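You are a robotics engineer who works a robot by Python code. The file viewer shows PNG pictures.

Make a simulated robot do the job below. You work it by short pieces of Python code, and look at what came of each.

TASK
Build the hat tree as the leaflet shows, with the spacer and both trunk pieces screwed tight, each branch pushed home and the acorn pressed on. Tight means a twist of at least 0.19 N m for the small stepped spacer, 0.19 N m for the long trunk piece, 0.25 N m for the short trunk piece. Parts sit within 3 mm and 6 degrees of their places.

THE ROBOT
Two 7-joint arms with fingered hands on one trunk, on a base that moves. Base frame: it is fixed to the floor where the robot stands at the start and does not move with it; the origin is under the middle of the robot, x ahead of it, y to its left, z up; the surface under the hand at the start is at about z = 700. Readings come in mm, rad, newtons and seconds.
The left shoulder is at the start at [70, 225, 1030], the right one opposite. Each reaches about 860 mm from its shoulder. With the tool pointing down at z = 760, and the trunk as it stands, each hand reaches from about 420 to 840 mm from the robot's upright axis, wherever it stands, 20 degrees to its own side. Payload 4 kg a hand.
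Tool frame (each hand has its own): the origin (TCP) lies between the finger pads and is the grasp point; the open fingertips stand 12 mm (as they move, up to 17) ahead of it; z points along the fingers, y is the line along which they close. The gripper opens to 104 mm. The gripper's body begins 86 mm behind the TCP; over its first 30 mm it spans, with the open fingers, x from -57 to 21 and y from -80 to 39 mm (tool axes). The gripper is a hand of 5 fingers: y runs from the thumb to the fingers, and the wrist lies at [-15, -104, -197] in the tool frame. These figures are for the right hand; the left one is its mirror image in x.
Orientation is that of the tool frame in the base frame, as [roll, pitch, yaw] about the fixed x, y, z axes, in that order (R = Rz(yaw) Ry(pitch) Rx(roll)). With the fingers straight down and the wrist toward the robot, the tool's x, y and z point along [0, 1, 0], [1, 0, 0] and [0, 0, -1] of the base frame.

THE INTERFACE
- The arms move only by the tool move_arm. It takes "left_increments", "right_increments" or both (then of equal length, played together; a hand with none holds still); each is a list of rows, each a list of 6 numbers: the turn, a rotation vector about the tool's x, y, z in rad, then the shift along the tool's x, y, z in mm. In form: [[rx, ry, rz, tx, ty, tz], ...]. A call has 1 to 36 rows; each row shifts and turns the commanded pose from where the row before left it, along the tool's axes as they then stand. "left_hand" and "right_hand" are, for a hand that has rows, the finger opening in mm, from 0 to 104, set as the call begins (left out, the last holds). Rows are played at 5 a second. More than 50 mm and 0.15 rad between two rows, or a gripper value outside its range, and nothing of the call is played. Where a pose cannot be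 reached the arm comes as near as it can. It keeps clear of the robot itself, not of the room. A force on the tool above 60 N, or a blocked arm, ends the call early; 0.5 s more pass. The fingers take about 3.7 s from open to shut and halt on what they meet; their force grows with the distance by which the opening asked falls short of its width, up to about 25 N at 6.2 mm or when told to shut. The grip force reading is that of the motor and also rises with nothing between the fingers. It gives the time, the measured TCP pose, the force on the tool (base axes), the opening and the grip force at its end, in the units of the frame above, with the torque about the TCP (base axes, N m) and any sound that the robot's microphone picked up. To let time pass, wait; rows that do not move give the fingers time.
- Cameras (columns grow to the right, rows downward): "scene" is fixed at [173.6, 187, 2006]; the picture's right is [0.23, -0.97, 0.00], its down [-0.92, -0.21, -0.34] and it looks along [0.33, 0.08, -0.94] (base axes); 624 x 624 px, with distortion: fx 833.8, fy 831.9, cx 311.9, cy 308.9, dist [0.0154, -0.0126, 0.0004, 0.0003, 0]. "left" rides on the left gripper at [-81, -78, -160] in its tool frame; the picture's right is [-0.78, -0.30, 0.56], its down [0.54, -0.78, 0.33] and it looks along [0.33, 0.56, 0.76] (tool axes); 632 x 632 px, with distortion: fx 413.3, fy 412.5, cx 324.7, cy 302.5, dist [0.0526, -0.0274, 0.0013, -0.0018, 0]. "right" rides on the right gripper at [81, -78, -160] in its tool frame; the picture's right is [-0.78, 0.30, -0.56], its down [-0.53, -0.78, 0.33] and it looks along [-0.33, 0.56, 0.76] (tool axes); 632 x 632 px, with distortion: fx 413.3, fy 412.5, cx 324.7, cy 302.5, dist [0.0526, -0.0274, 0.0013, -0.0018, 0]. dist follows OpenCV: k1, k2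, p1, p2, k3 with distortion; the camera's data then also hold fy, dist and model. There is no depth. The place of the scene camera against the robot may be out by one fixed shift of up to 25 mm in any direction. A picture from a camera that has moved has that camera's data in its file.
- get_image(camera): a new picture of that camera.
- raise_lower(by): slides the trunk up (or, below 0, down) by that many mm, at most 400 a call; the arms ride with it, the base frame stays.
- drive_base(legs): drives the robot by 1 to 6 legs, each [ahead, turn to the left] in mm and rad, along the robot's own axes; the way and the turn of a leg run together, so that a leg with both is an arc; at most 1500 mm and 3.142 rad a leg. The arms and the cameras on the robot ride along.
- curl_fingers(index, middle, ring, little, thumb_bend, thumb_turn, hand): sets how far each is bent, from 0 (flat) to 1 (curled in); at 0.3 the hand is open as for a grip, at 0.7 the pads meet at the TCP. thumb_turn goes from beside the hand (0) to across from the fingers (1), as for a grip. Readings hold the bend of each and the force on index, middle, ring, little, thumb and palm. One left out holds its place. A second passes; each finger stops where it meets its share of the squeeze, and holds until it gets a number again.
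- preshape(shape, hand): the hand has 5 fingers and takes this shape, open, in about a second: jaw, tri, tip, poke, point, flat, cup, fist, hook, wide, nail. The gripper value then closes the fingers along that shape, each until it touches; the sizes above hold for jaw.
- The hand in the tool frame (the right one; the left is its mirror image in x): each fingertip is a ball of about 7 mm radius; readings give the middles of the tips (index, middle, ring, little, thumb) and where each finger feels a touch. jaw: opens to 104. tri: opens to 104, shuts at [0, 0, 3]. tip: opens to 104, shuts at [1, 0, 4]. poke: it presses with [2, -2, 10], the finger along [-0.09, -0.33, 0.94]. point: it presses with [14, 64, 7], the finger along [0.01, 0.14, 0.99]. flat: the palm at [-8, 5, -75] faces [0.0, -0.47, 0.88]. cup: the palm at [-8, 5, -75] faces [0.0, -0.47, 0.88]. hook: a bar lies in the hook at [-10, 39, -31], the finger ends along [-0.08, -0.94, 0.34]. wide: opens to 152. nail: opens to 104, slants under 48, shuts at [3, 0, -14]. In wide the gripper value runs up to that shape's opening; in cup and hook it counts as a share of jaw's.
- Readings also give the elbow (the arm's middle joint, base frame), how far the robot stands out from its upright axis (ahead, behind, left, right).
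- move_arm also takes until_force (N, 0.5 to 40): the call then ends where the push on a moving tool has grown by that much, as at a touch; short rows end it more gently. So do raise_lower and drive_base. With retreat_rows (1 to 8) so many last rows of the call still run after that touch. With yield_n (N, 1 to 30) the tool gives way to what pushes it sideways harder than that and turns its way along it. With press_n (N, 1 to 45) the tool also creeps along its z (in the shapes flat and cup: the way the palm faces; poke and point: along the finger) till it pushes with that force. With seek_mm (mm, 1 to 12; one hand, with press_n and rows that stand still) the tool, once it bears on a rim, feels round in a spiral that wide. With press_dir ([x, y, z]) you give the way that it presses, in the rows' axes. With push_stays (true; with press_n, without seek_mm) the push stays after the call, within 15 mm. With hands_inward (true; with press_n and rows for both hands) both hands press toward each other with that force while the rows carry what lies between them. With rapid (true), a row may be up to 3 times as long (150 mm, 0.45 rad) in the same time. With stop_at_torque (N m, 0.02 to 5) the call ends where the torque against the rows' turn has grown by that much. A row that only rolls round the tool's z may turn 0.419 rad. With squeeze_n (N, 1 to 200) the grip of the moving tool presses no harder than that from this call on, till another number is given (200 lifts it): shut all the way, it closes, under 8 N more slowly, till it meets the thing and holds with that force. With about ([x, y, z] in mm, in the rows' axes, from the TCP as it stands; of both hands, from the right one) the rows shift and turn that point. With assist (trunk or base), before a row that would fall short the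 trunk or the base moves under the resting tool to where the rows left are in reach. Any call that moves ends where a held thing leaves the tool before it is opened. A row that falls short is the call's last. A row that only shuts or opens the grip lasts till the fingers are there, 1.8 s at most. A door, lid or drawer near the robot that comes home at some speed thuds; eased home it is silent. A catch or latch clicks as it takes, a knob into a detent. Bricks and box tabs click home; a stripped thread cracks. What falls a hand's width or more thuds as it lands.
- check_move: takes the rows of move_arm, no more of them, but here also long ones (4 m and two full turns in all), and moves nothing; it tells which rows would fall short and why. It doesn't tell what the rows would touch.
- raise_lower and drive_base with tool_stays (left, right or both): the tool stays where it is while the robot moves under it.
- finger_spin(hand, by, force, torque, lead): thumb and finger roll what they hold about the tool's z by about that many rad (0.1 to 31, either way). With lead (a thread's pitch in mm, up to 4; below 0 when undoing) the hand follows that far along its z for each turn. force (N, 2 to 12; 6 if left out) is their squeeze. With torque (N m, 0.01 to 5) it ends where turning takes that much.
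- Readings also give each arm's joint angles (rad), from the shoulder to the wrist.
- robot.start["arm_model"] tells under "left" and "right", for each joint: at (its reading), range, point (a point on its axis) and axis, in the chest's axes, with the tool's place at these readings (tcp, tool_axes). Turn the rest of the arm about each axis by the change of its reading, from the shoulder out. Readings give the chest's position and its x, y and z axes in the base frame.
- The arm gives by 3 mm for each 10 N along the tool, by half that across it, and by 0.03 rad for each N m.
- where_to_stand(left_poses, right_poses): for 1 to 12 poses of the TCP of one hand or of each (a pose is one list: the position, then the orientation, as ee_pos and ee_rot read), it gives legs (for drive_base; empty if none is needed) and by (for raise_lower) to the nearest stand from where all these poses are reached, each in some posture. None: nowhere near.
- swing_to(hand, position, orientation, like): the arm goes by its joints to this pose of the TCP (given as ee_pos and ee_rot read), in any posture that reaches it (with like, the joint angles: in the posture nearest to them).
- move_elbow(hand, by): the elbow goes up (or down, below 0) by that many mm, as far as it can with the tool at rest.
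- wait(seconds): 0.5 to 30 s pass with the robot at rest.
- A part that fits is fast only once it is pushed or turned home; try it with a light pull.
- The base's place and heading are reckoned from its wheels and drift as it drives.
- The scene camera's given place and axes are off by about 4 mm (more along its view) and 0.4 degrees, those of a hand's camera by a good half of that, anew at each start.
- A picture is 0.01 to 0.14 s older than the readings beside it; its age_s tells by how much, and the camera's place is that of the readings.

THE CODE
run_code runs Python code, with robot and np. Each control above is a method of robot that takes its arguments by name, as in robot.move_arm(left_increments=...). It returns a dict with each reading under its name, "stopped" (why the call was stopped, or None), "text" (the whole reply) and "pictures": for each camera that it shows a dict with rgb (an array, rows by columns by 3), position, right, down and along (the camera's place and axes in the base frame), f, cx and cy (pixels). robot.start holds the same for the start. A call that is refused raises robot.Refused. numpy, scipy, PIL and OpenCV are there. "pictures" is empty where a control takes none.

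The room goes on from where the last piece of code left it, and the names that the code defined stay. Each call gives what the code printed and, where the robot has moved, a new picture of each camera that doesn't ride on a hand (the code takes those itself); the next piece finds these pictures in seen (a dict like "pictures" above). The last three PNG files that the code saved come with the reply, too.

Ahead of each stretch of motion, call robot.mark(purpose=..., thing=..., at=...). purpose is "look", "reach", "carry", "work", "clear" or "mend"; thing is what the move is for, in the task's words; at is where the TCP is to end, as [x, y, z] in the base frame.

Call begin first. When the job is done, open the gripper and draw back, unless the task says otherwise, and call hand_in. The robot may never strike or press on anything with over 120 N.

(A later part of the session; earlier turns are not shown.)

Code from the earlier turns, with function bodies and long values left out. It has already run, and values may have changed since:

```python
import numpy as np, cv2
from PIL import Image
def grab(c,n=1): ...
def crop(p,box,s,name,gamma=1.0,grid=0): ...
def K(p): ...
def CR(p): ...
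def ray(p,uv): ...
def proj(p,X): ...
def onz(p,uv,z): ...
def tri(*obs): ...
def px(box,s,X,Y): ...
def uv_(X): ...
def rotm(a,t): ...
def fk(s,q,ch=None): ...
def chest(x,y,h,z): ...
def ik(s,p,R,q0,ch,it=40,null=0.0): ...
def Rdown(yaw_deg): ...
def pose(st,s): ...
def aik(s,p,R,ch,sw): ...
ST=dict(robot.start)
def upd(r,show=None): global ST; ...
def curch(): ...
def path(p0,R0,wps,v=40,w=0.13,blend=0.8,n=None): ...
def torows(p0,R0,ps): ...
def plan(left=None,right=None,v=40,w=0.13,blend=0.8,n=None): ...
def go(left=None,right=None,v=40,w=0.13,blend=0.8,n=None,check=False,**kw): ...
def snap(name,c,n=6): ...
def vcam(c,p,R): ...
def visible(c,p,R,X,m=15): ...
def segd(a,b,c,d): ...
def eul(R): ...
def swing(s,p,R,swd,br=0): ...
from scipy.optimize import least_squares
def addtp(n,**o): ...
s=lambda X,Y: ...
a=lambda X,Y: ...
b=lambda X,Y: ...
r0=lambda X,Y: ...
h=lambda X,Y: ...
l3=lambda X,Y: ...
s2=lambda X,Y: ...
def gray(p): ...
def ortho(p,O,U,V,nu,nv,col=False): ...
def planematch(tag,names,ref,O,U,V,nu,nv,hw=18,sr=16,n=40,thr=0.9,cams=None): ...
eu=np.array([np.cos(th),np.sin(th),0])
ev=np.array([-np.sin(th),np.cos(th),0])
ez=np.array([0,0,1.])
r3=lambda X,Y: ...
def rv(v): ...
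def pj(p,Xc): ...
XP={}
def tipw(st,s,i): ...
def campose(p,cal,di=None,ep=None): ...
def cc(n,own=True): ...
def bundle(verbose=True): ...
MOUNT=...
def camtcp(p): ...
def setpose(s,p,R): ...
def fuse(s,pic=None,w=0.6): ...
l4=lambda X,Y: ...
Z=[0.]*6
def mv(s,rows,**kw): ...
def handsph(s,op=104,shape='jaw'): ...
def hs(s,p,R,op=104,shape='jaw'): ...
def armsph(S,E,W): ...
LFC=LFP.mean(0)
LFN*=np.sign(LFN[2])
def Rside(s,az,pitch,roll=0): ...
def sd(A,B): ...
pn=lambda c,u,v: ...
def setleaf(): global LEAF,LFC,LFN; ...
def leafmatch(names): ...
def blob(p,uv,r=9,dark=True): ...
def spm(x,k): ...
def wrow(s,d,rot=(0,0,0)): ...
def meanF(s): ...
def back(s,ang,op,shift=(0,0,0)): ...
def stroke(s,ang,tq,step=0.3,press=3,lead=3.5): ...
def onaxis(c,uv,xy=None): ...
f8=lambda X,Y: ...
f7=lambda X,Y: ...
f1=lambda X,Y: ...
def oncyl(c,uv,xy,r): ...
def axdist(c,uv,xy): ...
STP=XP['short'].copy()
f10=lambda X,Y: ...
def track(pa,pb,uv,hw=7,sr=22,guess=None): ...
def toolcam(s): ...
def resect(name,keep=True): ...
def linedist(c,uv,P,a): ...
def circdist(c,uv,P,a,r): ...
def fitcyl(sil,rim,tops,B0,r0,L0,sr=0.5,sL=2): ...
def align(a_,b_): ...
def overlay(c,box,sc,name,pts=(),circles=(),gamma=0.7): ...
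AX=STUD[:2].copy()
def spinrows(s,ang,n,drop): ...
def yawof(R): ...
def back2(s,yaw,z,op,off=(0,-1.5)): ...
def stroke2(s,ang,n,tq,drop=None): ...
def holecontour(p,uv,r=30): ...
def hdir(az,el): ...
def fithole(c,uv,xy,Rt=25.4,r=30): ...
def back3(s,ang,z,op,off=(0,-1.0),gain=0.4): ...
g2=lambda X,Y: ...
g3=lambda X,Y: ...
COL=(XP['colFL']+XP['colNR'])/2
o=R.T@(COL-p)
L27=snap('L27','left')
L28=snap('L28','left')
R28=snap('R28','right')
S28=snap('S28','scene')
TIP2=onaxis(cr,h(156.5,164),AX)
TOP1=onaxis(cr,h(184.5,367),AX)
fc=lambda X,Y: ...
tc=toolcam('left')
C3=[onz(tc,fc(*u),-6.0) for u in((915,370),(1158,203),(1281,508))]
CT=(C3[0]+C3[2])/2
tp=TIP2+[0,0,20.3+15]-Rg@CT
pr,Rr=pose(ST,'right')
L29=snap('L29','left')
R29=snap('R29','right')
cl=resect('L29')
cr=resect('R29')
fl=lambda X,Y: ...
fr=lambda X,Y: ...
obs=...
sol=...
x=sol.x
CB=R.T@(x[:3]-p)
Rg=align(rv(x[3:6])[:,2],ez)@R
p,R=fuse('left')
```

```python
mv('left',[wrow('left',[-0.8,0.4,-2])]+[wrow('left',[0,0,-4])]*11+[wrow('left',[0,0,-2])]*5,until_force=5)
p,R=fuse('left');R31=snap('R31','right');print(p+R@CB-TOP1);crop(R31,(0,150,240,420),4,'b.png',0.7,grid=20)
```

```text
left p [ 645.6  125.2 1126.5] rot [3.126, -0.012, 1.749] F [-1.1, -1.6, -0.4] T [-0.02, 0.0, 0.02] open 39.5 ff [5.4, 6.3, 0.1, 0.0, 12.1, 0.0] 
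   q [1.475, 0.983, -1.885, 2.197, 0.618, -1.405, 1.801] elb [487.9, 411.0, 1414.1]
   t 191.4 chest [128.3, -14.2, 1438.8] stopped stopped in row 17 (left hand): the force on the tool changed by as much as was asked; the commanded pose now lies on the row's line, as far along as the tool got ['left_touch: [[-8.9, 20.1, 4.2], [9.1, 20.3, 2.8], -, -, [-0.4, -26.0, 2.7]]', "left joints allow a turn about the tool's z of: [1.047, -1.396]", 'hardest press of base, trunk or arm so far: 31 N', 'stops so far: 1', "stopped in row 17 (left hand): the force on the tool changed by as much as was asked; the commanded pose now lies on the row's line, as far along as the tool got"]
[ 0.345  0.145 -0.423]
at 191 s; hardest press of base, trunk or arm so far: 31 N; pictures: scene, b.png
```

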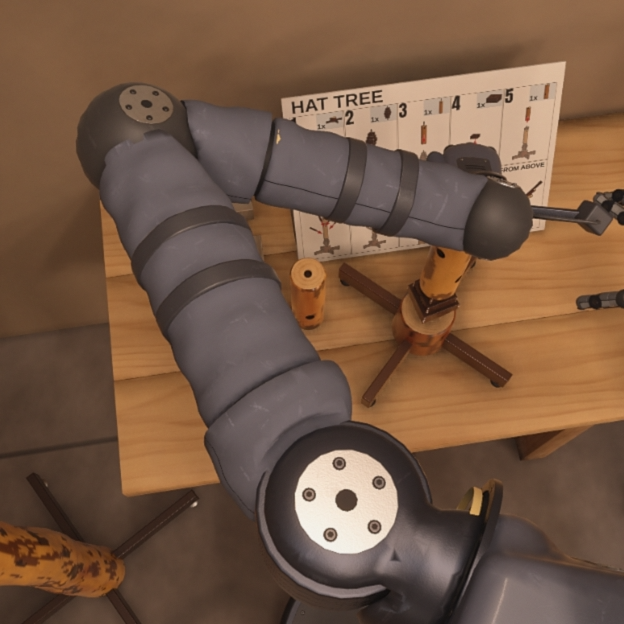

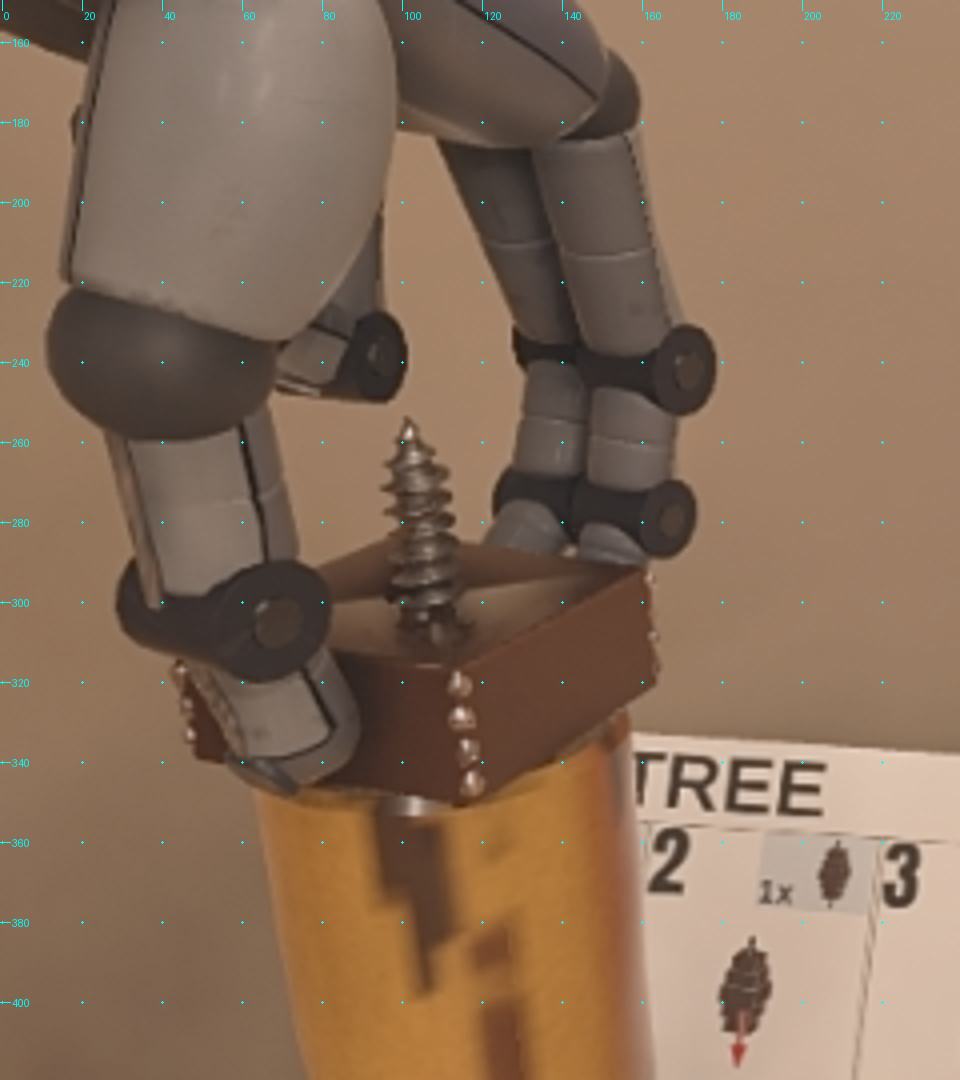

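```python
EL=np.radians(42.3);RT=25.4
HOLES={'LH1':[-127,969.6],'LH2':[53,1009.6],'LH3':[143,1049.5],'LH4':[-37,1089.7],'SH1':[-82,1194.5],'SH3':[158,1234.5],'SH2':[38,1274.5]}
def hole(n,H=None):
    az,z=(H or HOLES)[n];az=np.radians(az);return np.r_[AX+RT*hdir(az,0)[:2],z],hdir(az,EL)
def caps(a_,b_,r,step=12):
    n=int(np.linalg.norm(np.array(b_)-a_)/step)+2;return np.c_[np.linspace(a_,b_,n),np.full(n,r)]
def treesph(done,H=None):
    L=[caps(np.r_[AX,900],np.r_[AX,1295],27),caps(np.r_[AX,740],np.r_[AX,860],42)]
    for n in done: P_,d=hole(n,H);L.append(caps(P_,P_+d*(103 if n[0]=='L' else 63),9))
    return np.vstack(L)
BIG=np.vstack([caps([157,680,600],[157,680,1700],48,40),caps([150,670,1100],[90,560,1190],22,20),caps([157,680,1260],[260,660,1335],22,20),caps([160,670,1490],[136,595,1570],22,20)])
def envclear(A):
    u=A[:,:3]@eu;v=A[:,:3]@ev;d=[A[:,2]-750,985-u]
    dl=(A[:,:3]-LFC)@LFN;d.append(np.maximum(np.maximum(dl,A[:,2]-970),v-90))
    d.append(np.maximum(1530-A[:,2],(1365-A[:,0]-1.27*A[:,1])/1.616-40))
    return min((np.min(d,0)-A[:,3]).min(),sd(A,BIG))
def bodysph(ch):
    L=np.vstack([caps([0,y,-700],[0,y,40],95,60) for y in(-70,70)]);return np.c_[L[:,:3]@ch[1].T+ch[0],L[:,3]]
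def Rins(d,phi):
    z=-d;y=-(ez-z*(z@ez));y/=np.linalg.norm(y)   # phi=0: fingers below, wrist above
    return np.c_[np.cross(y,z),y,z]@rotm([0,0,1],np.radians(phi))
SW2=np.radians(np.arange(0,161,10.))
def evalhole(s,n,ch,done,H=None,other=None,phis=range(-180,180,20)):
    P_,d=hole(n,H);T=treesph(done,H);g=90 if n[0]=='L' else 52;out=[];Bd=bodysph(ch)
    if other is not None: T=np.vstack([T,other])
    for phi in phis:
        R=Rins(d,phi);sc=np.full((len(SW2),2),1e3);ok=True
        for e in (0,55):
            p=P_+d*(g+e);o=aik(s,p,R,ch,SW2)
            if o is None: ok=False;break
            Hs=hs(s,p,R,30,'tri');ch_=min(sd(Hs,T)+25,envclear(Hs),sd(Hs,Bd))
            for i in range(len(SW2)):
                if o[3][i].max()<0.05: sc[i]=-1e3;continue
                A=armsph(o[4],o[1][i],o[2]);c_=min(ch_,sd(A,T),envclear(A),sd(A[5:],Bd));sc[i]=np.minimum(sc[i],np.minimum(c_,o[3][i]*200))
        if ok and sc.max()>0:
            i,br=np.unravel_index(sc.argmax(),sc.shape);cam=p+R@MOUNT[s][0]-P_
            out.append((int(sc.max()),phi,int(np.degrees(SW2[i])+.5),int(br),int(np.degrees(np.arccos(cam@hdir(np.arctan2(d[1],d[0]),0)/np.linalg.norm(cam))))))
    return sorted(out,reverse=True)
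order=list(HOLES)
for ch in (curch(),chest(127,-13,0.15,1400),chest(160,-150,0.0,1400)):
    print(ch[0])
    for i,n in enumerate(order):
        for s_ in('left','right'): print('  ',n,s_,evalhole(s_,n,ch,order[:i])[:4])
c8=cc('L8a');print('shoulders',oncyl(c8,f8(780,553),XP['b5'],8.2)[0],oncyl(c8,f8(815,575),XP['b5'],7)[0],oncyl(c8,f8(1365,222),XP['b2'],8.5)[0],oncyl(c8,f8(1380,260),XP['b2'],7)[0])
```

```text
[ 128.3  -14.2 1438.8]
   LH1 left [(76, -80, 30, 0, 33), (68, -40, 90, 0, 47), (68, -60, 100, 0, 40), (62, -100, 30, 0, 27)]
   LH1 right [(78, 80, 40, 0, 33), (78, -80, 50, 0, 59), (74, -100, 50, 0, 56), (73, 100, 30, 0, 27)]
   LH2 left [(78, 80, 20, 0, 59), (74, 100, 30, 0, 56), (73, 60, 20, 0, 62), (68, 120, 70, 0, 50)]
   LH2 right []
   LH3 left [(73, -100, 30, 0, 27), (67, -80, 30, 0, 33), (67, -120, 10, 0, 23), (64, -140, 20, 0, 22)]
   LH3 right []
   LH4 left [(59, -20, 130, 0, 53), (58, -40, 130, 0, 47), (54, 0, 130, 0, 57), (52, 20, 130, 0, 60)]
   LH4 right []
   SH1 left [(52, -80, 140, 0, 33), (46, -60, 130, 0, 41), (41, 40, 130, 0, 65), (41, -40, 110, 0, 48)]
   SH1 right [(52, -80, 30, 0, 62), (47, -100, 20, 0, 58), (46, -60, 30, 0, 64), (42, -120, 20, 0, 52)]
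   SH3 left [(15, -40, 40, 0, 48), (15, -60, 20, 0, 41), (11, -20, 50, 0, 54), (10, -80, 10, 0, 33)]
   SH3 right [(12, 80, 120, 0, 33), (12, 60, 120, 0, 41)]
   SH2 left [(46, 40, 60, 0, 65), (44, 20, 70, 0, 63), (43, 0, 90, 0, 59), (41, -20, 110, 0, 54)]
   SH2 right []
[ 127.  -13. 1400.]
   LH1 left [(76, -80, 120, 0, 33), (73, -60, 90, 0, 40), (72, -100, 40, 0, 27), (68, -40, 90, 0, 47)]
   LH1 right [(78, 80, 30, 0, 33), (73, 100, 20, 0, 27), (73, 60, 40, 0, 40), (68, 40, 50, 0, 47)]
   LH2 left [(78, 80, 20, 0, 59), (73, 60, 20, 0, 62), (68, 40, 30, 0, 62), (65, 20, 50, 0, 60)]
   LH2 right []
   LH3 left [(78, -80, 40, 0, 33), (73, -60, 50, 0, 40), (73, -100, 30, 0, 27), (68, -40, 60, 0, 47)]
   LH3 right [(37, 60, 90, 0, 40), (35, 40, 100, 0, 47), (32, 80, 90, 0, 33), (26, 20, 100, 0, 53)]
   LH4 left []
   LH4 right [(78, -80, 20, 0, 59), (74, -100, 20, 0, 56), (73, -60, 30, 0, 62), (68, -40, 40, 0, 62)]
   SH1 left [(45, -60, 130, 0, 41), (41, -40, 110, 0, 48), (37, -20, 110, 0, 54), (35, 0, 110, 0, 59)]
   SH1 right [(52, 80, 90, 1, 33), (52, -80, 20, 0, 62), (47, -100, 0, 0, 58), (46, 100, 70, 0, 26)]
   SH3 left [(51, -80, 30, 0, 33), (46, -60, 40, 0, 41), (46, -100, 20, 0, 26), (41, -40, 60, 0, 48)]
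   SH3 right [(51, 80, 110, 0, 33), (46, 100, 120, 0, 26), (46, 60, 100, 0, 41), (41, 40, 100, 0, 48)]
   SH2 left [(46, 40, 70, 0, 65), (44, 20, 90, 0, 63), (40, 0, 130, 0, 59), (24, 60, 40, 0, 64)]
   SH2 right []
[ 160. -150. 1400.]
   LH1 left [(55, 0, 90, 0, 57), (54, -20, 80, 0, 53), (50, -140, 40, 0, 22), (48, -120, 30, 0, 23)]
   LH1 right [(78, 80, 40, 0, 33), (73, 100, 30, 0, 27), (73, 60, 50, 0, 40), (69, -120, 50, 0, 50)]
   LH2 left [(78, 80, 50, 0, 59), (73, 60, 40, 0, 62), (68, 40, 40, 0, 62), (65, 20, 50, 0, 60)]
   LH2 right []
   LH3 left [(78, -80, 50, 0, 33), (73, -60, 60, 1, 40), (73, -100, 40, 0, 27), (68, -40, 60, 1, 47)]
   LH3 right []
   LH4 left [(60, -40, 130, 0, 47), (57, -20, 130, 0, 53), (55, -60, 130, 0, 40), (52, 0, 130, 0, 57)]
   LH4 right [(53, -60, 100, 0, 62), (52, -80, 90, 0, 59), (36, -40, 100, 0, 62)]
   SH1 left [(52, -80, 140, 0, 33), (46, -60, 120, 0, 41), (41, 40, 130, 0, 65), (41, -40, 110, 0, 48)]
   SH1 right [(52, -80, 40, 0, 62), (47, -100, 30, 0, 58), (46, -60, 50, 0, 64), (42, -120, 20, 0, 52)]
   SH3 left [(51, -80, 30, 0, 33), (46, -60, 40, 0, 41), (46, -100, 10, 0, 26), (41, -40, 50, 0, 48)]
   SH3 right []
   SH2 left [(46, 40, 70, 0, 65), (44, 20, 90, 0, 63), (43, 0, 110, 0, 59), (24, 60, 50, 0, 64)]
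   SH2 right []
shoulders [529.473 361.19  749.548] [531.499 363.047 736.052] [660.462 409.773 747.69 ] [660.191 411.266 734.258]
at 191 s; hardest press of base, trunk or arm so far: 31 N; pictures: none, as the robot has not moved
```

```python
for a0 in (-100,-115):
    H=dict(HOLES);H.update(SH1=[a0,1194.5],SH3=[a0+240,1234.5],SH2=[a0+120,1274.5])
    for i in (4,5,6): print(a0,order[i],evalhole('left',order[i],curch(),order[:i],H)[:3])
print(tri((cl,fl(437,941)),(cc('L8a'),f8(847,246)),(cc('L1'),f1(310,220))),STP)
robot.mark(purpose='clear',thing='square collar',at=[645,125,1200])
mv('left',[Z],left_hand=60,squeeze_n=15)
p,R=fuse('left');gp=STP+[0,0,-17];Rg=Rdown(-12)
robot.mark(purpose='reach',thing='short trunk piece',at=list(gp))
W_=[(np.r_[p[:2],1215],R),([gp[0],gp[1],1210],Rg),(gp,Rg)]
pl=plan(left=W_,blend=0.6);T=caps(np.r_[AX,800],np.r_[AX,1110],32);T=np.vstack([T,caps(np.r_[AX,1110],np.r_[AX,1157],5)])
print([int(sd(hs('left',*x,76,'tri'),T)) for x in pl['left']])
go(left=W_,blend=0.6,left_hand=78)
L32=snap('L32','left');p,R=fuse('left',L32);print(R.T@(STP-p));overlay(cc('L32'),(200,260,560,540),3.5,'a.png',[STP],[(STP-[0,0,2],ez,25.5),(np.r_[STP[:2],702],ez,25.5)])
```

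```text
-100 SH1 [(52, -80, 140, 0, 33), (46, -60, 120, 0, 41), (41, 40, 120, 0, 65)]
-100 SH3 [(51, -80, 30, 0, 33), (46, -60, 40, 0, 41), (46, -100, 20, 0, 26)]
-100 SH2 [(46, 40, 70, 0, 65), (44, 20, 80, 0, 63), (43, 0, 100, 0, 59)]
-115 SH1 [(48, -80, 130, 0, 33), (46, -60, 120, 0, 41), (45, 60, 140, 0, 64)]
-115 SH3 [(51, -80, 50, 0, 33), (46, -60, 50, 0, 41), (46, -100, 30, 0, 26)]
-115 SH2 [(46, 40, 90, 0, 65), (44, 20, 90, 0, 63), (43, 0, 110, 0, 59)]
(array([624.424, 307.09 , 880.962]), [0.1, 0.2, 0.3]) [624.356 307.15  880.939]
left p [ 646.2  126.4 1124.8] rot [3.125, -0.012, 1.751] F [-0.3, 0.6, 0.8] T [-0.01, 0.01, -0.01] open 60.4 ff [0.0, 0.0, 0.0, 0.0, 0.0, 0.0] 
   q [1.475, 0.983, -1.887, 2.197, 0.616, -1.405, 1.801] elb [488.7, 412.6, 1414.9]
   t 192.9 chest [128.3, -13.8, 1438.9] stopped None ['left_mean force: [0.03, -0.43, 0.06]', 'right_mean force: [-0.28, -0.03, 0.13]', "left joints allow a turn about the tool's z of: [1.047, -1.396]", 'hardest press of base, trunk or arm so far: 31 N', 'stops so far: 1']
[7, 30, 50, 66, 86, 111, 137, 145, 133, 127, 125, 125, 118, 110, 109, 109, 109]
left p [627.5 309.2 864.8] rot [-3.137, 0.0, 1.355] F [0.3, -0.5, -0.5] T [0.01, 0.0, 0.01] open 78.5 ff [0.0, 0.0, 0.1, 0.0, 0.1, 0.0] 
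   q [0.84, 1.131, -1.923, 1.491, -0.347, -0.37, 2.037] elb [410.2, 456.1, 1328.2]
   t 196.8 chest [128.2, -14.0, 1439.0] stopped None ["left joints allow a turn about the tool's z of: [5.411, -2.793]", 'hardest press of base, trunk or arm so far: 31 N', 'stops so far: 1']
   err left [3.144 2.05  0.861] [ 0.001  0.004 -0.006]
[ -2.067  -2.179 -16.621]
at 197 s; hardest press of base, trunk or arm so far: 31 N; pictures: scene, a.png
```

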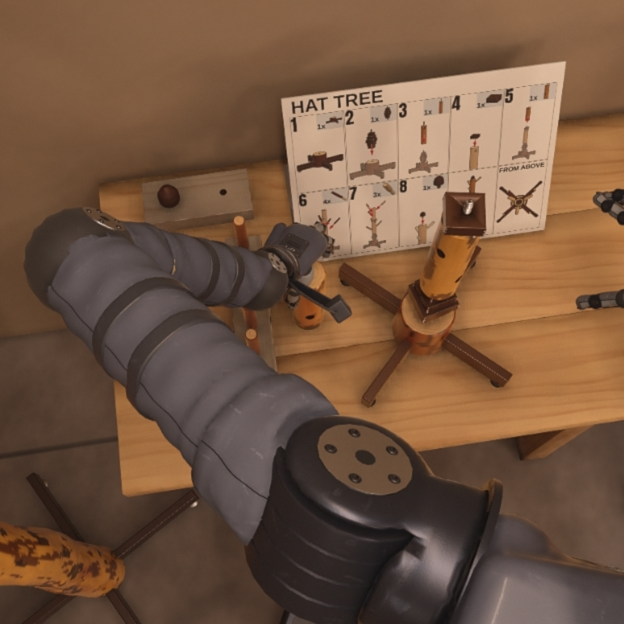

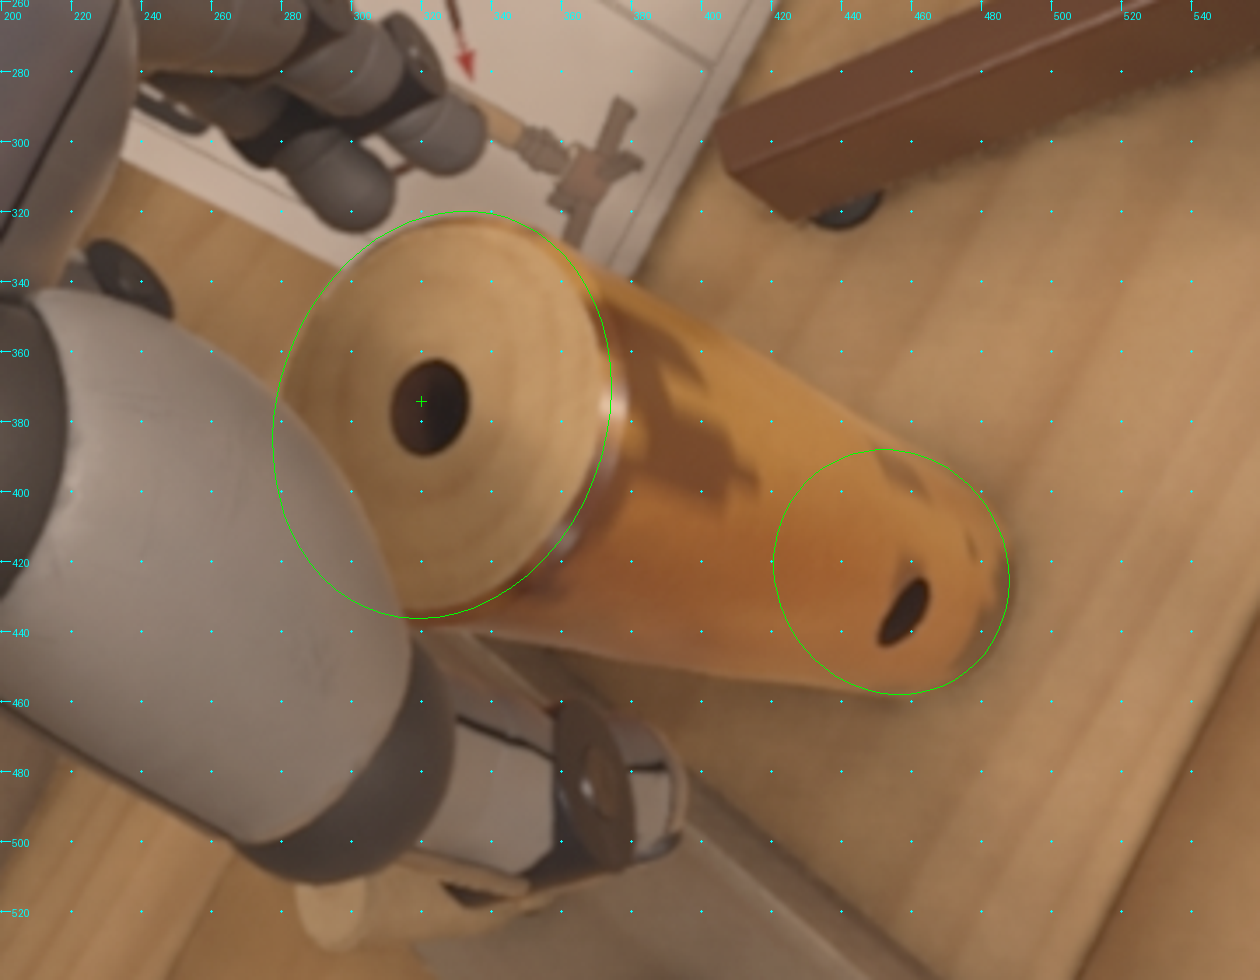

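```python
o=onz(tc,f10(430,408),-16.3);print(o)
mv('left',[[0,0,0,o[0],o[1]+1.0,0],Z,Z,Z,Z,Z,Z,Z],left_hand=0,squeeze_n=16)
L33=snap('L33','left');p,R=fuse('left',L33)
robot.mark(purpose='carry',thing='short trunk piece',at=[643,123,1310])
mv('left',[wrow('left',[0,0,d]) for d in (5,12,20,28,30,30,25,15)])
L34=snap('L34','left');p,R=fuse('left',L34)
print([(np.round(track(L33,L34,u,hw=hw,sr=20)[0]-u,2)) for u,hw in (((318,375),16),((455,433),10),((400,390),12))])
Image.fromarray(np.vstack([np.array(crop(x,(240,290,520,480),3.5,'a.png',0.7,grid=20)) for x in(L33,L34)])).save('a.png')
go(left=[([628,290,1350],Rdown(0)),([643,124,1355],Rdown(32))],v=30,w=0.1,check=True)
```

```text
[ -2.215  -2.908 -16.3  ]
left p [623.6 307.1 865.6] rot [-3.139, -0.002, 1.359] F [0.1, 0.0, -1.0] T [0.0, -0.02, 0.05] open 42.7 ff [7.1, 7.8, 0.0, 0.1, 14.9, 0.0] 
   q [0.838, 1.134, -1.923, 1.504, -0.346, -0.38, 2.033] elb [409.8, 457.6, 1329.5]
   t 198.9 chest [128.4, -13.7, 1439.0] stopped None ['left_mean force: [0.12, 0.14, -0.02]', 'left_touch: [[-7.4, 23.7, 4.3], [6.6, 22.7, 3.3], -, -, [0.3, -26.8, 3.0]]', 'right_mean force: [0.11, 0.07, -0.13]', "left joints allow a turn about the tool's z of: [5.411, -2.793]", 'hardest press of base, trunk or arm so far: 31 N', 'stops so far: 1']
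left p [ 623.   303.9 1028.5] rot [-3.139, -0.002, 1.359] F [0.0, -0.1, -1.8] T [-0.01, 0.02, 0.0] open 41.6 ff [7.7, 8.1, 0.0, 0.0, 15.4, 0.0] 
   q [1.342, 1.496, -2.072, 1.988, 0.415, -0.508, 1.232] elb [346.8, 504.7, 1419.3]
   t 201.0 chest [128.6, -13.7, 1439.0] stopped None ['left_touch: [[-6.9, 22.8, 4.2], [7.3, 23.3, 4.7], -, -, [0.3, -27.3, 2.9]]', "left joints allow a turn about the tool's z of: [0.175, -2.269]", 'hardest press of base, trunk or arm so far: 31 N', 'stops so far: 1']
[array([0.52, 0.83]), array([1.09, 1.29]), array([0.11, 0.17])]
18 rows: every row is in reach
left fingertips at the last pose, as now bent (base frame): [[669.0, 133.0, 1352.0], [659.0, 148.0, 1352.0], [624.0, 145.0, 1421.0], [617.0, 154.0, 1426.0], [614.0, 109.0, 1353.0]]
at 201 s; hardest press of base, trunk or arm so far: 31 N; pictures: scene, a.png
```

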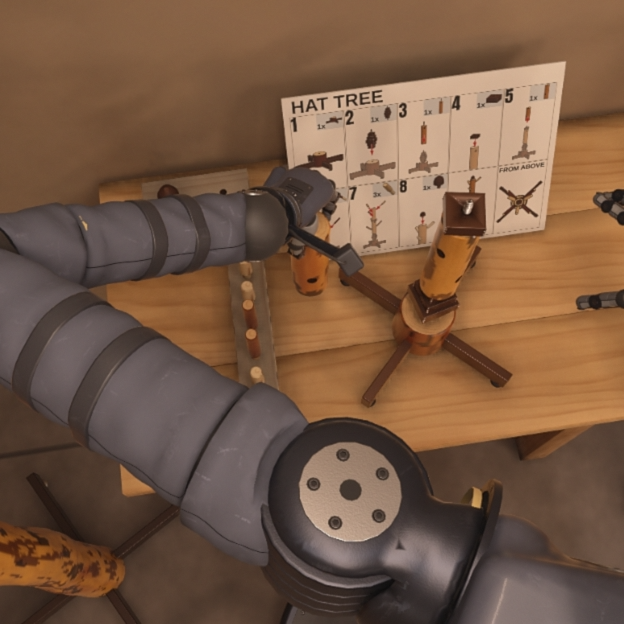

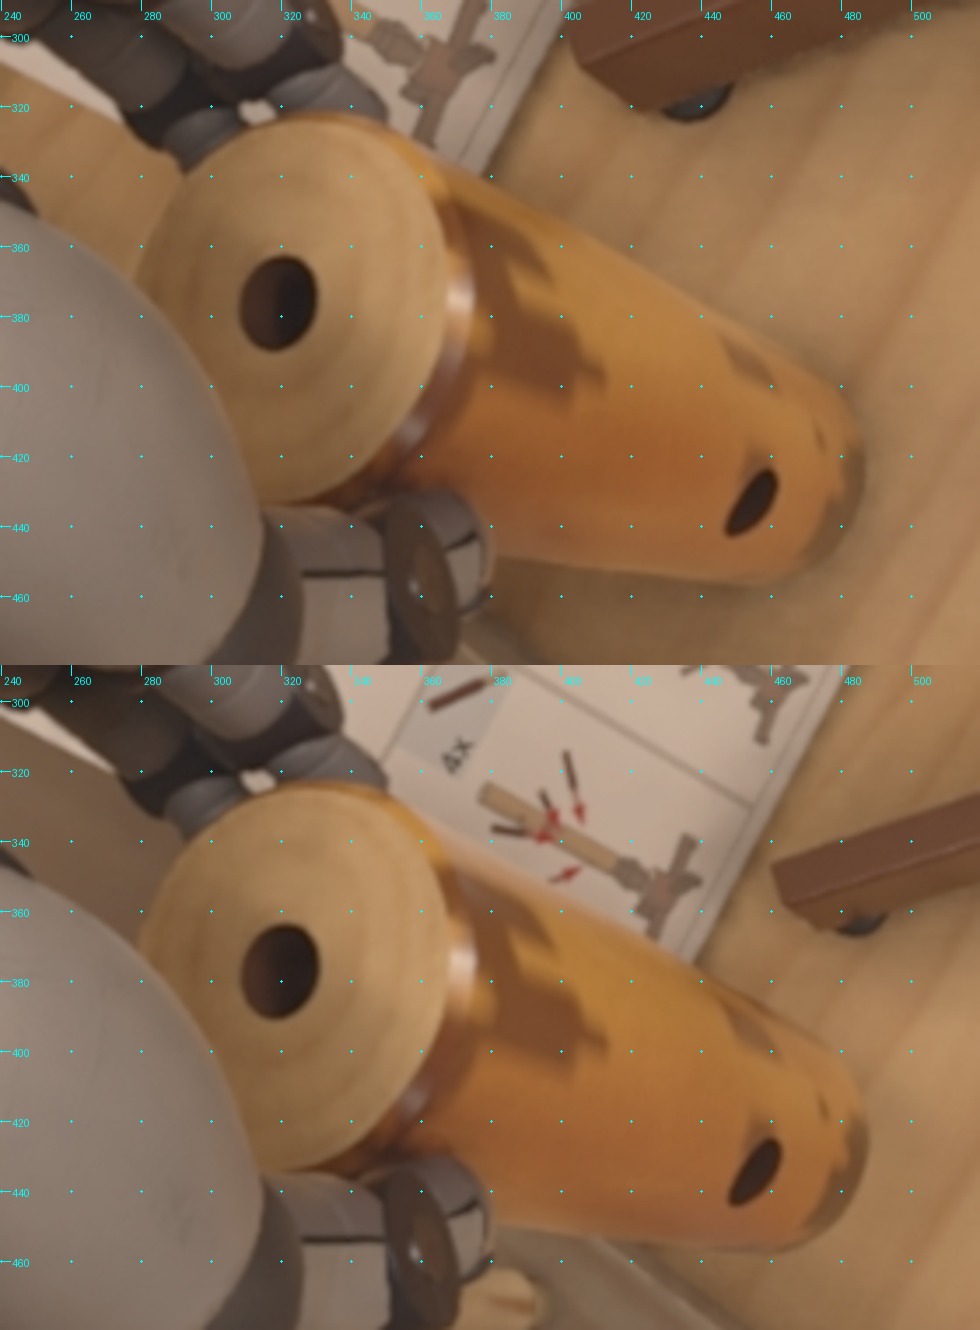

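```python
go(left=[([632,265,1352],Rdown(5)),([643,125,1345],Rdown(32))],v=30,w=0.1)
L35=snap('L35','left');p,R=fuse('left',L35);R35=snap('R35','right')
print([(np.round(track(L33,L35,u,hw=hw,sr=20)[0]-u,2)) for u,hw in (((318,375),16),((455,433),10),((400,390),12))])
crop(L35,(200,260,560,540),3.5,'a.png',0.7,grid=20);crop(R35,(0,0,260,400),3,'c.png',0.7,grid=20)
```

```text
left p [ 640.9  127.5 1346.7] rot [3.14, -0.003, 2.128] F [-0.4, 0.1, -1.1] T [0.0, -0.02, 0.02] open 41.5 ff [7.6, 8.6, 0.0, 0.0, 15.7, 0.1] 
   q [1.988, 0.885, -1.688, 2.155, 1.304, -1.862, 1.923] elb [492.3, 386.9, 1527.4]
   t 205.1 chest [126.7, -12.7, 1438.4] stopped None ['left_touch: [[-7.0, 23.9, 4.6], [7.8, 22.3, 3.3], -, -, [-0.1, -26.2, 2.9]]', "left joints allow a turn about the tool's z of: [4.538, -1.571]", 'hardest press of base, trunk or arm so far: 31 N', 'stops so far: 1']
   err left [-2.1  2.5  1.7] [ 0.003  0.    -0.001]
[array([1.07, 0.57]), array([1.61, 0.88]), array([0.51, 0.36])]
at 205 s; hardest press of base, trunk or arm so far: 31 N; pictures: scene, a.png, c.png
```

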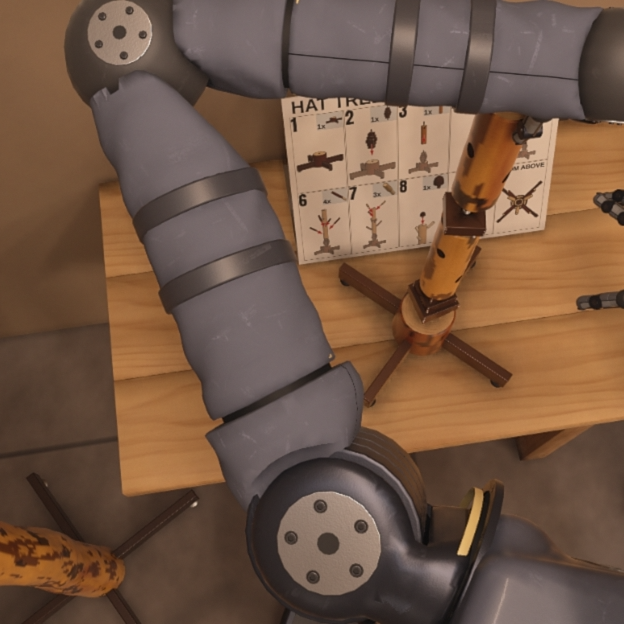

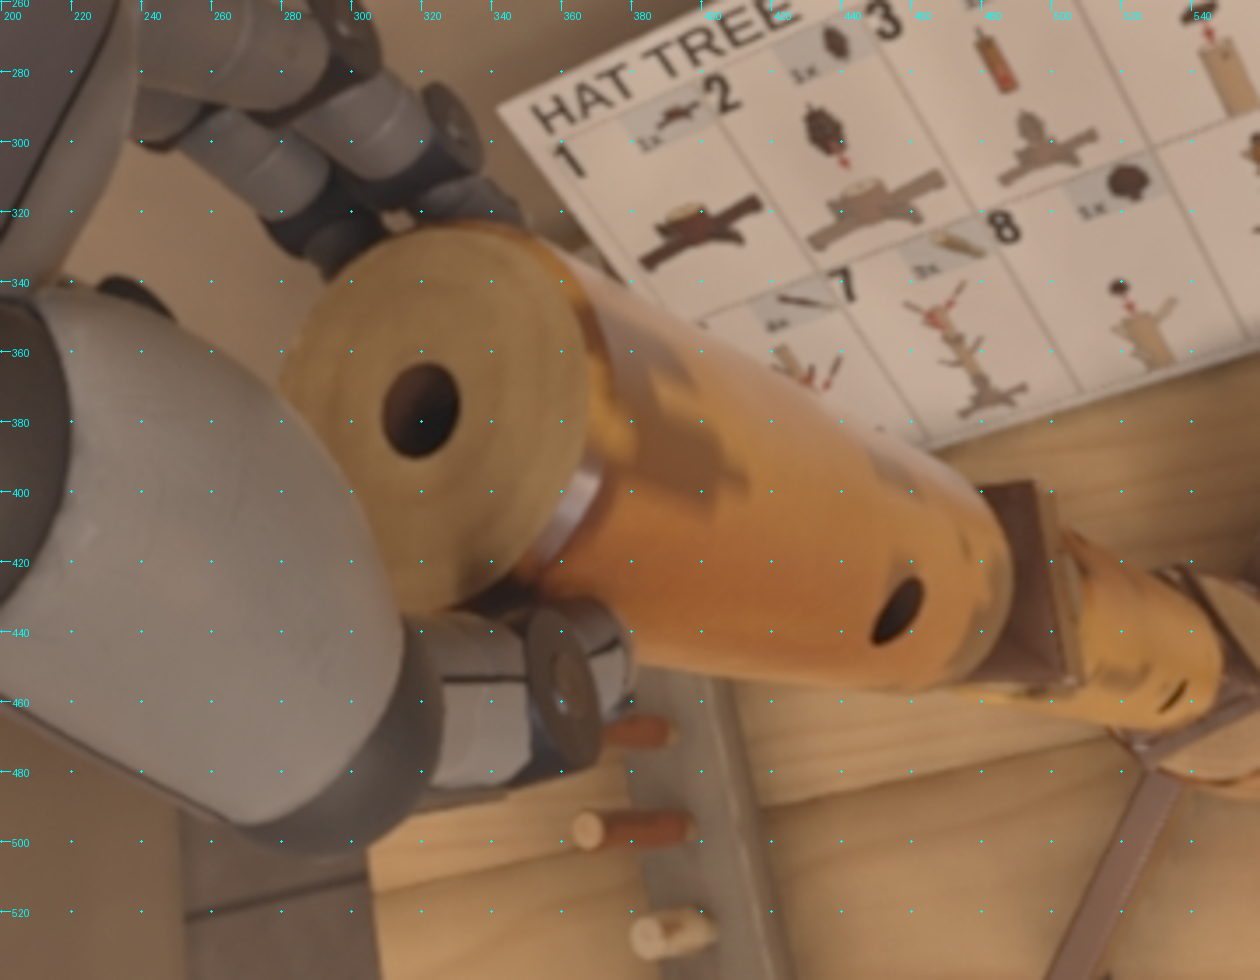

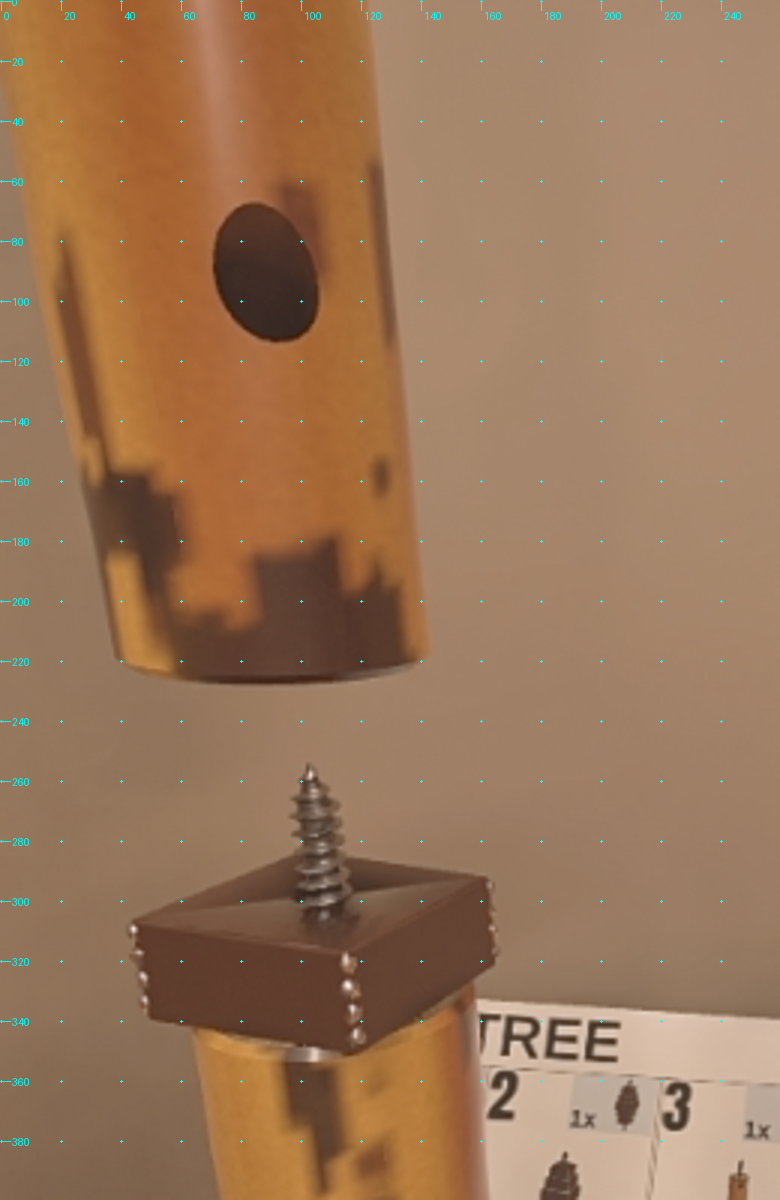

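```python
cl=resect('L35');cr=resect('R35');fr=lambda X,Y:px((0,0),3,X,Y)
sil=[(cr,fr(*u)) for u in[(12,150),(50,350),(84,510),(113,650),(370,20),(384,180),(396,340),(415,510),(430,645)]]+[(cl,f10(*u)) for u in[(700,325),(820,393),(950,465),(680,667),(790,682),(900,689)]]
rim=[(cr,fr(*u)) for u in[(150,675),(260,684),(370,674)]]+[(cl,f10(*u)) for u in[(992,510),(1013,575),(995,645),(955,680)]]
B,ax,Ln=fitcyl(sil,rim,[(cl,f10(421,411))],[641,124,1183],25.8,179.2)
print(onaxis(cr,fr(309,763),AX));X,e=tri((cr,fr(266,272)),(cl,f10(897,610)));d=X-B;print(X,e,d@ax,np.linalg.norm(d-ax*(d@ax)))
BT=R.T@(B-p);AT=R.T@ax;print(BT,AT,R.T@(B+ax*Ln-p));HT=R.T@(X-p)
Rg=align(ax,ez)@R
go(left=[(TIP2+[0,0,4]-Rg@BT,Rg)],v=10)
L36=snap('L36','left');R36=snap('R36','right');p,R=fuse('left',L36);print(p+R@BT-TIP2,R@AT);B2=p+R@BT
cl2=resect('L36');cr2=resect('R36');Xp=p+R@HT
u2=holecontour(R36,proj(cr2,Xp)).mean(0);u2=np.array(cv2.fitEllipse(holecontour(R36,u2).astype(np.float32))[0]);v2,_=track(L35,L36,f10(897,610),hw=10,sr=5);print(tri((cr2,u2),(cl2,v2))[0]-Xp)
overlay(cr2,(10,80,210,360),4,'a.png',[TIP2],[(np.r_[AX,B2[2]],ez,25.5)]);overlay(cl2,(400,360,560,500),5,'b.png',[TIP2],[(np.r_[AX,B2[2]],ez,25.5)])
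```

```text
lf {'L35': 42}
L35 42 [-0.3 -1.   1.  -0.7  0.1  0.1]
lf {'R35': 20}
R35 20 [-0.5 -0.9  0.8 -0.7 -0.5 -0.1]
cyl [ 640.455  123.342 1181.984   -0.007    0.008   25.799  178.377] res [ 0.3  0.4  0.1 -0.1  0.3 -0.2 -1.1 -1.  -1.   0.8  0.5  0.4  0.2  0.2
 -1.6 -0.1  0.2 -0.6  0.4  0.5  0.6  0.1 -0.1  0.  -0.  -0.2]
[ 642.787  123.548 1160.993]
[ 629.03   100.893 1245.182] [0.2, 0.2] 63.10474682356854 25.422857231023553
[ -3.028  -2.508 163.54 ] [ 0.011 -0.001 -1.   ] [ -0.977  -2.703 -14.825]
left p [ 644.2  125.8 1328. ] rot [-3.138, -0.008, 2.134] F [0.0, -1.0, -2.6] T [0.01, 0.03, 0.03] open 41.5 ff [7.6, 8.3, 0.0, 0.0, 15.7, 0.0] 
   q [2.009, 0.873, -1.773, 2.152, 1.29, -1.806, 1.946] elb [492.8, 385.8, 1530.6]
   t 206.3 chest [126.1, -13.8, 1438.0] stopped None ['left_touch: [[-7.0, 23.9, 4.0], [6.9, 22.8, 4.7], -, -, [0.8, -27.7, 3.2]]', "left joints allow a turn about the tool's z of: [4.538, -1.571]", 'hardest press of base, trunk or arm so far: 31 N', 'stops so far: 1']
   err left [-0.337 -0.081 -0.202] [-0.004  0.     0.005]
[ 0.273 -0.981  3.771] [0.    0.003 1.   ]
lf {'L36': 42}
L36 42 [-0.3 -1.1  0.7 -2.1  0.3  0.1]
lf {'R36': 20}
R36 20 [-1.5 -0.1  0.2 -0.7  0.9  1. ]
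[ 0.316 -0.108 -0.184]
at 206 s; hardest press of base, trunk or arm so far: 31 N; pictures: scene, a.png, b.png
```

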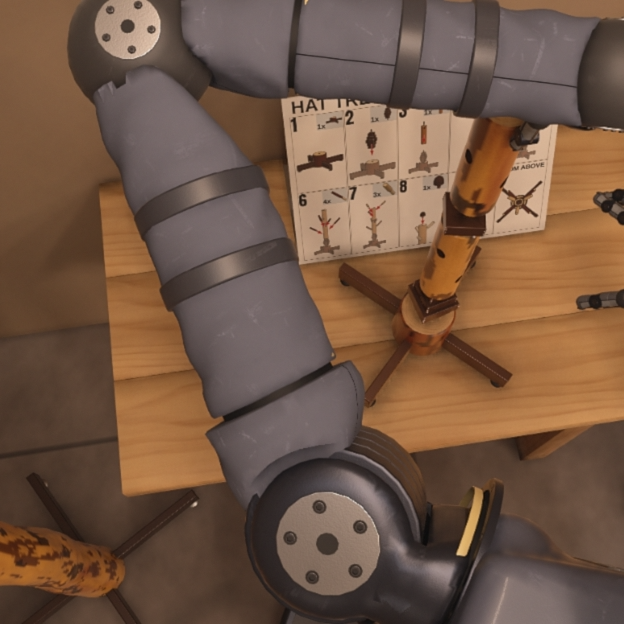

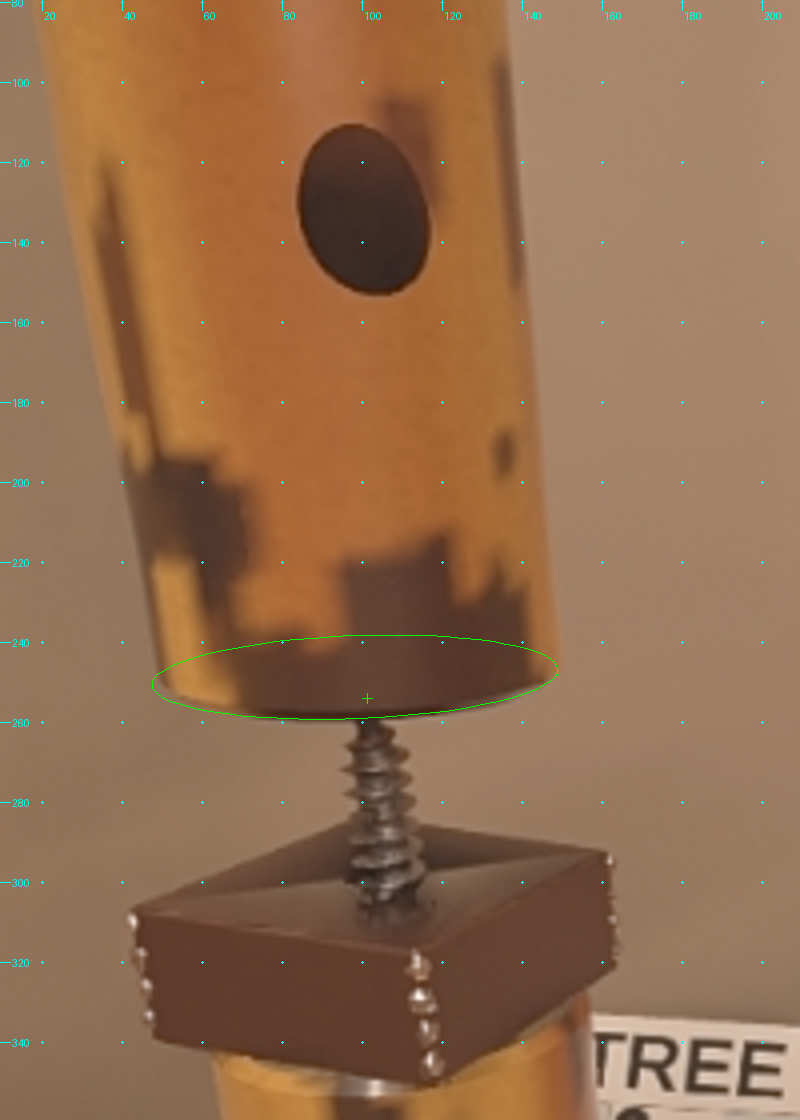

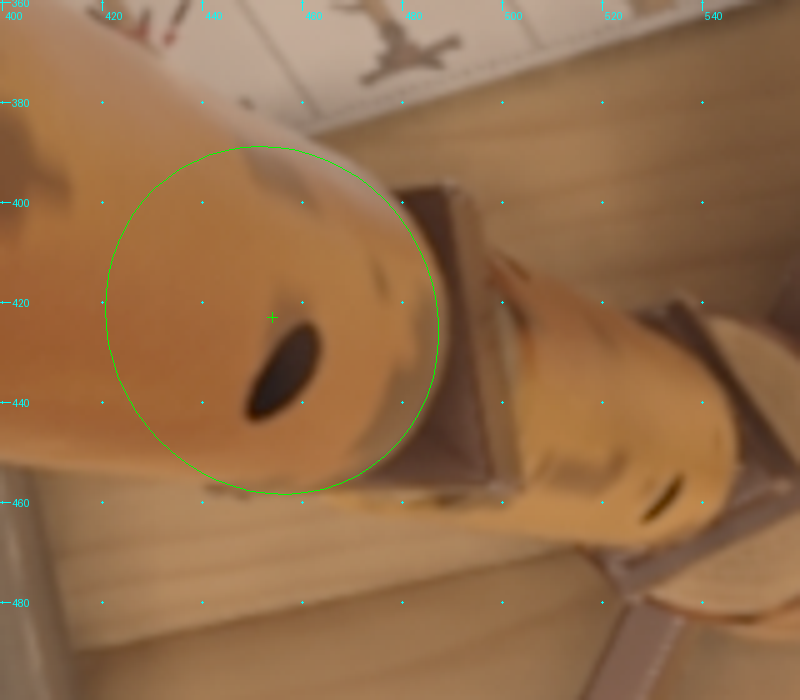

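```python
mv('left',[wrow('left',[-0.4,1.2,-1])]+[wrow('left',[0,0,-3])]*10,until_force=5)
R37=snap('R37','right');p,R=fuse('left');dz=p+R@BT-TIP2;print(dz);c_=resect('R37');fithole(c_,proj(c_,p+R@HT),AX)
if dz[2]<-9:
    robot.mark(purpose='work',thing='short trunk piece',at=[643,123,1297])
    y0=yawof(R);r=mv('left',spinrows('left',4.4,16,2.4)+[Z],press_n=3,stop_at_torque=0.2)
    p,R=fuse('left');print(p+R@BT-TIP2);TURN=(y0-yawof(R))%360
R38=snap('R38','right')
Image.fromarray(np.hstack([np.array(crop(x,(0,0,220,400),3,'a.png',0.7,grid=20)) for x in(R37,R38)])).save('a.png')
```

```text
left p [ 644.2  127.1 1312.2] rot [-3.136, -0.008, 2.134] F [-1.1, -1.6, -1.8] T [-0.07, 0.03, 0.01] open 41.0 ff [7.6, 8.1, 0.0, 0.2, 16.1, 0.0] 
   q [1.972, 0.883, -1.785, 2.168, 1.253, -1.789, 1.963] elb [497.7, 389.3, 1524.3]
   t 208.4 chest [125.7, -14.3, 1438.0] stopped stopped in row 8 (left hand): the force on the tool changed by as much as was asked; the commanded pose now lies on the row's line, as far along as the tool got ['left_touch: [[-7.4, 23.2, 4.0], [8.1, 21.6, 4.7], -, -, [-0.6, -27.7, 3.7]]', "left joints allow a turn about the tool's z of: [4.538, -1.571]", 'hardest press of base, trunk or arm so far: 31 N', 'stops so far: 1', "stopped in row 8 (left hand): the force on the tool changed by as much as was asked; the commanded pose now lies on the row's line, as far along as the tool got"]
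[ -0.783   0.142 -11.883]
lf {'R37': 20}
R37 20 [-1.4 -0.1  0.1 -0.6  1.   0.9]
az -114.8 el 41.6 z 1211.2 r 7.24 rms 0.05
left p [ 640.2  125.3 1310.6] rot [-3.134, -0.003, -2.27] F [-0.1, 1.6, 0.2] T [0.01, 0.0, 0.05] open 41.3 ff [8.8, 8.2, 0.0, 0.0, 15.8, 0.0] 
   q [1.977, 0.581, -1.981, 1.499, 2.145, -2.03, -2.779] elb [530.8, 300.3, 1546.3]
   t 212.1 chest [125.6, -13.5, 1438.0] stopped None ['left_touch: [[-7.1, 23.1, 4.1], [6.5, 21.6, 4.5], -, -, [0.3, -27.2, 3.0]]', "left joints allow a turn about the tool's z of: [0.175, -5.934]", 'hardest press of base, trunk or arm so far: 31 N', 'stops so far: 1']
[  2.236   0.52  -14.803]
at 212 s; hardest press of base, trunk or arm so far: 31 N; pictures: scene, a.png
```

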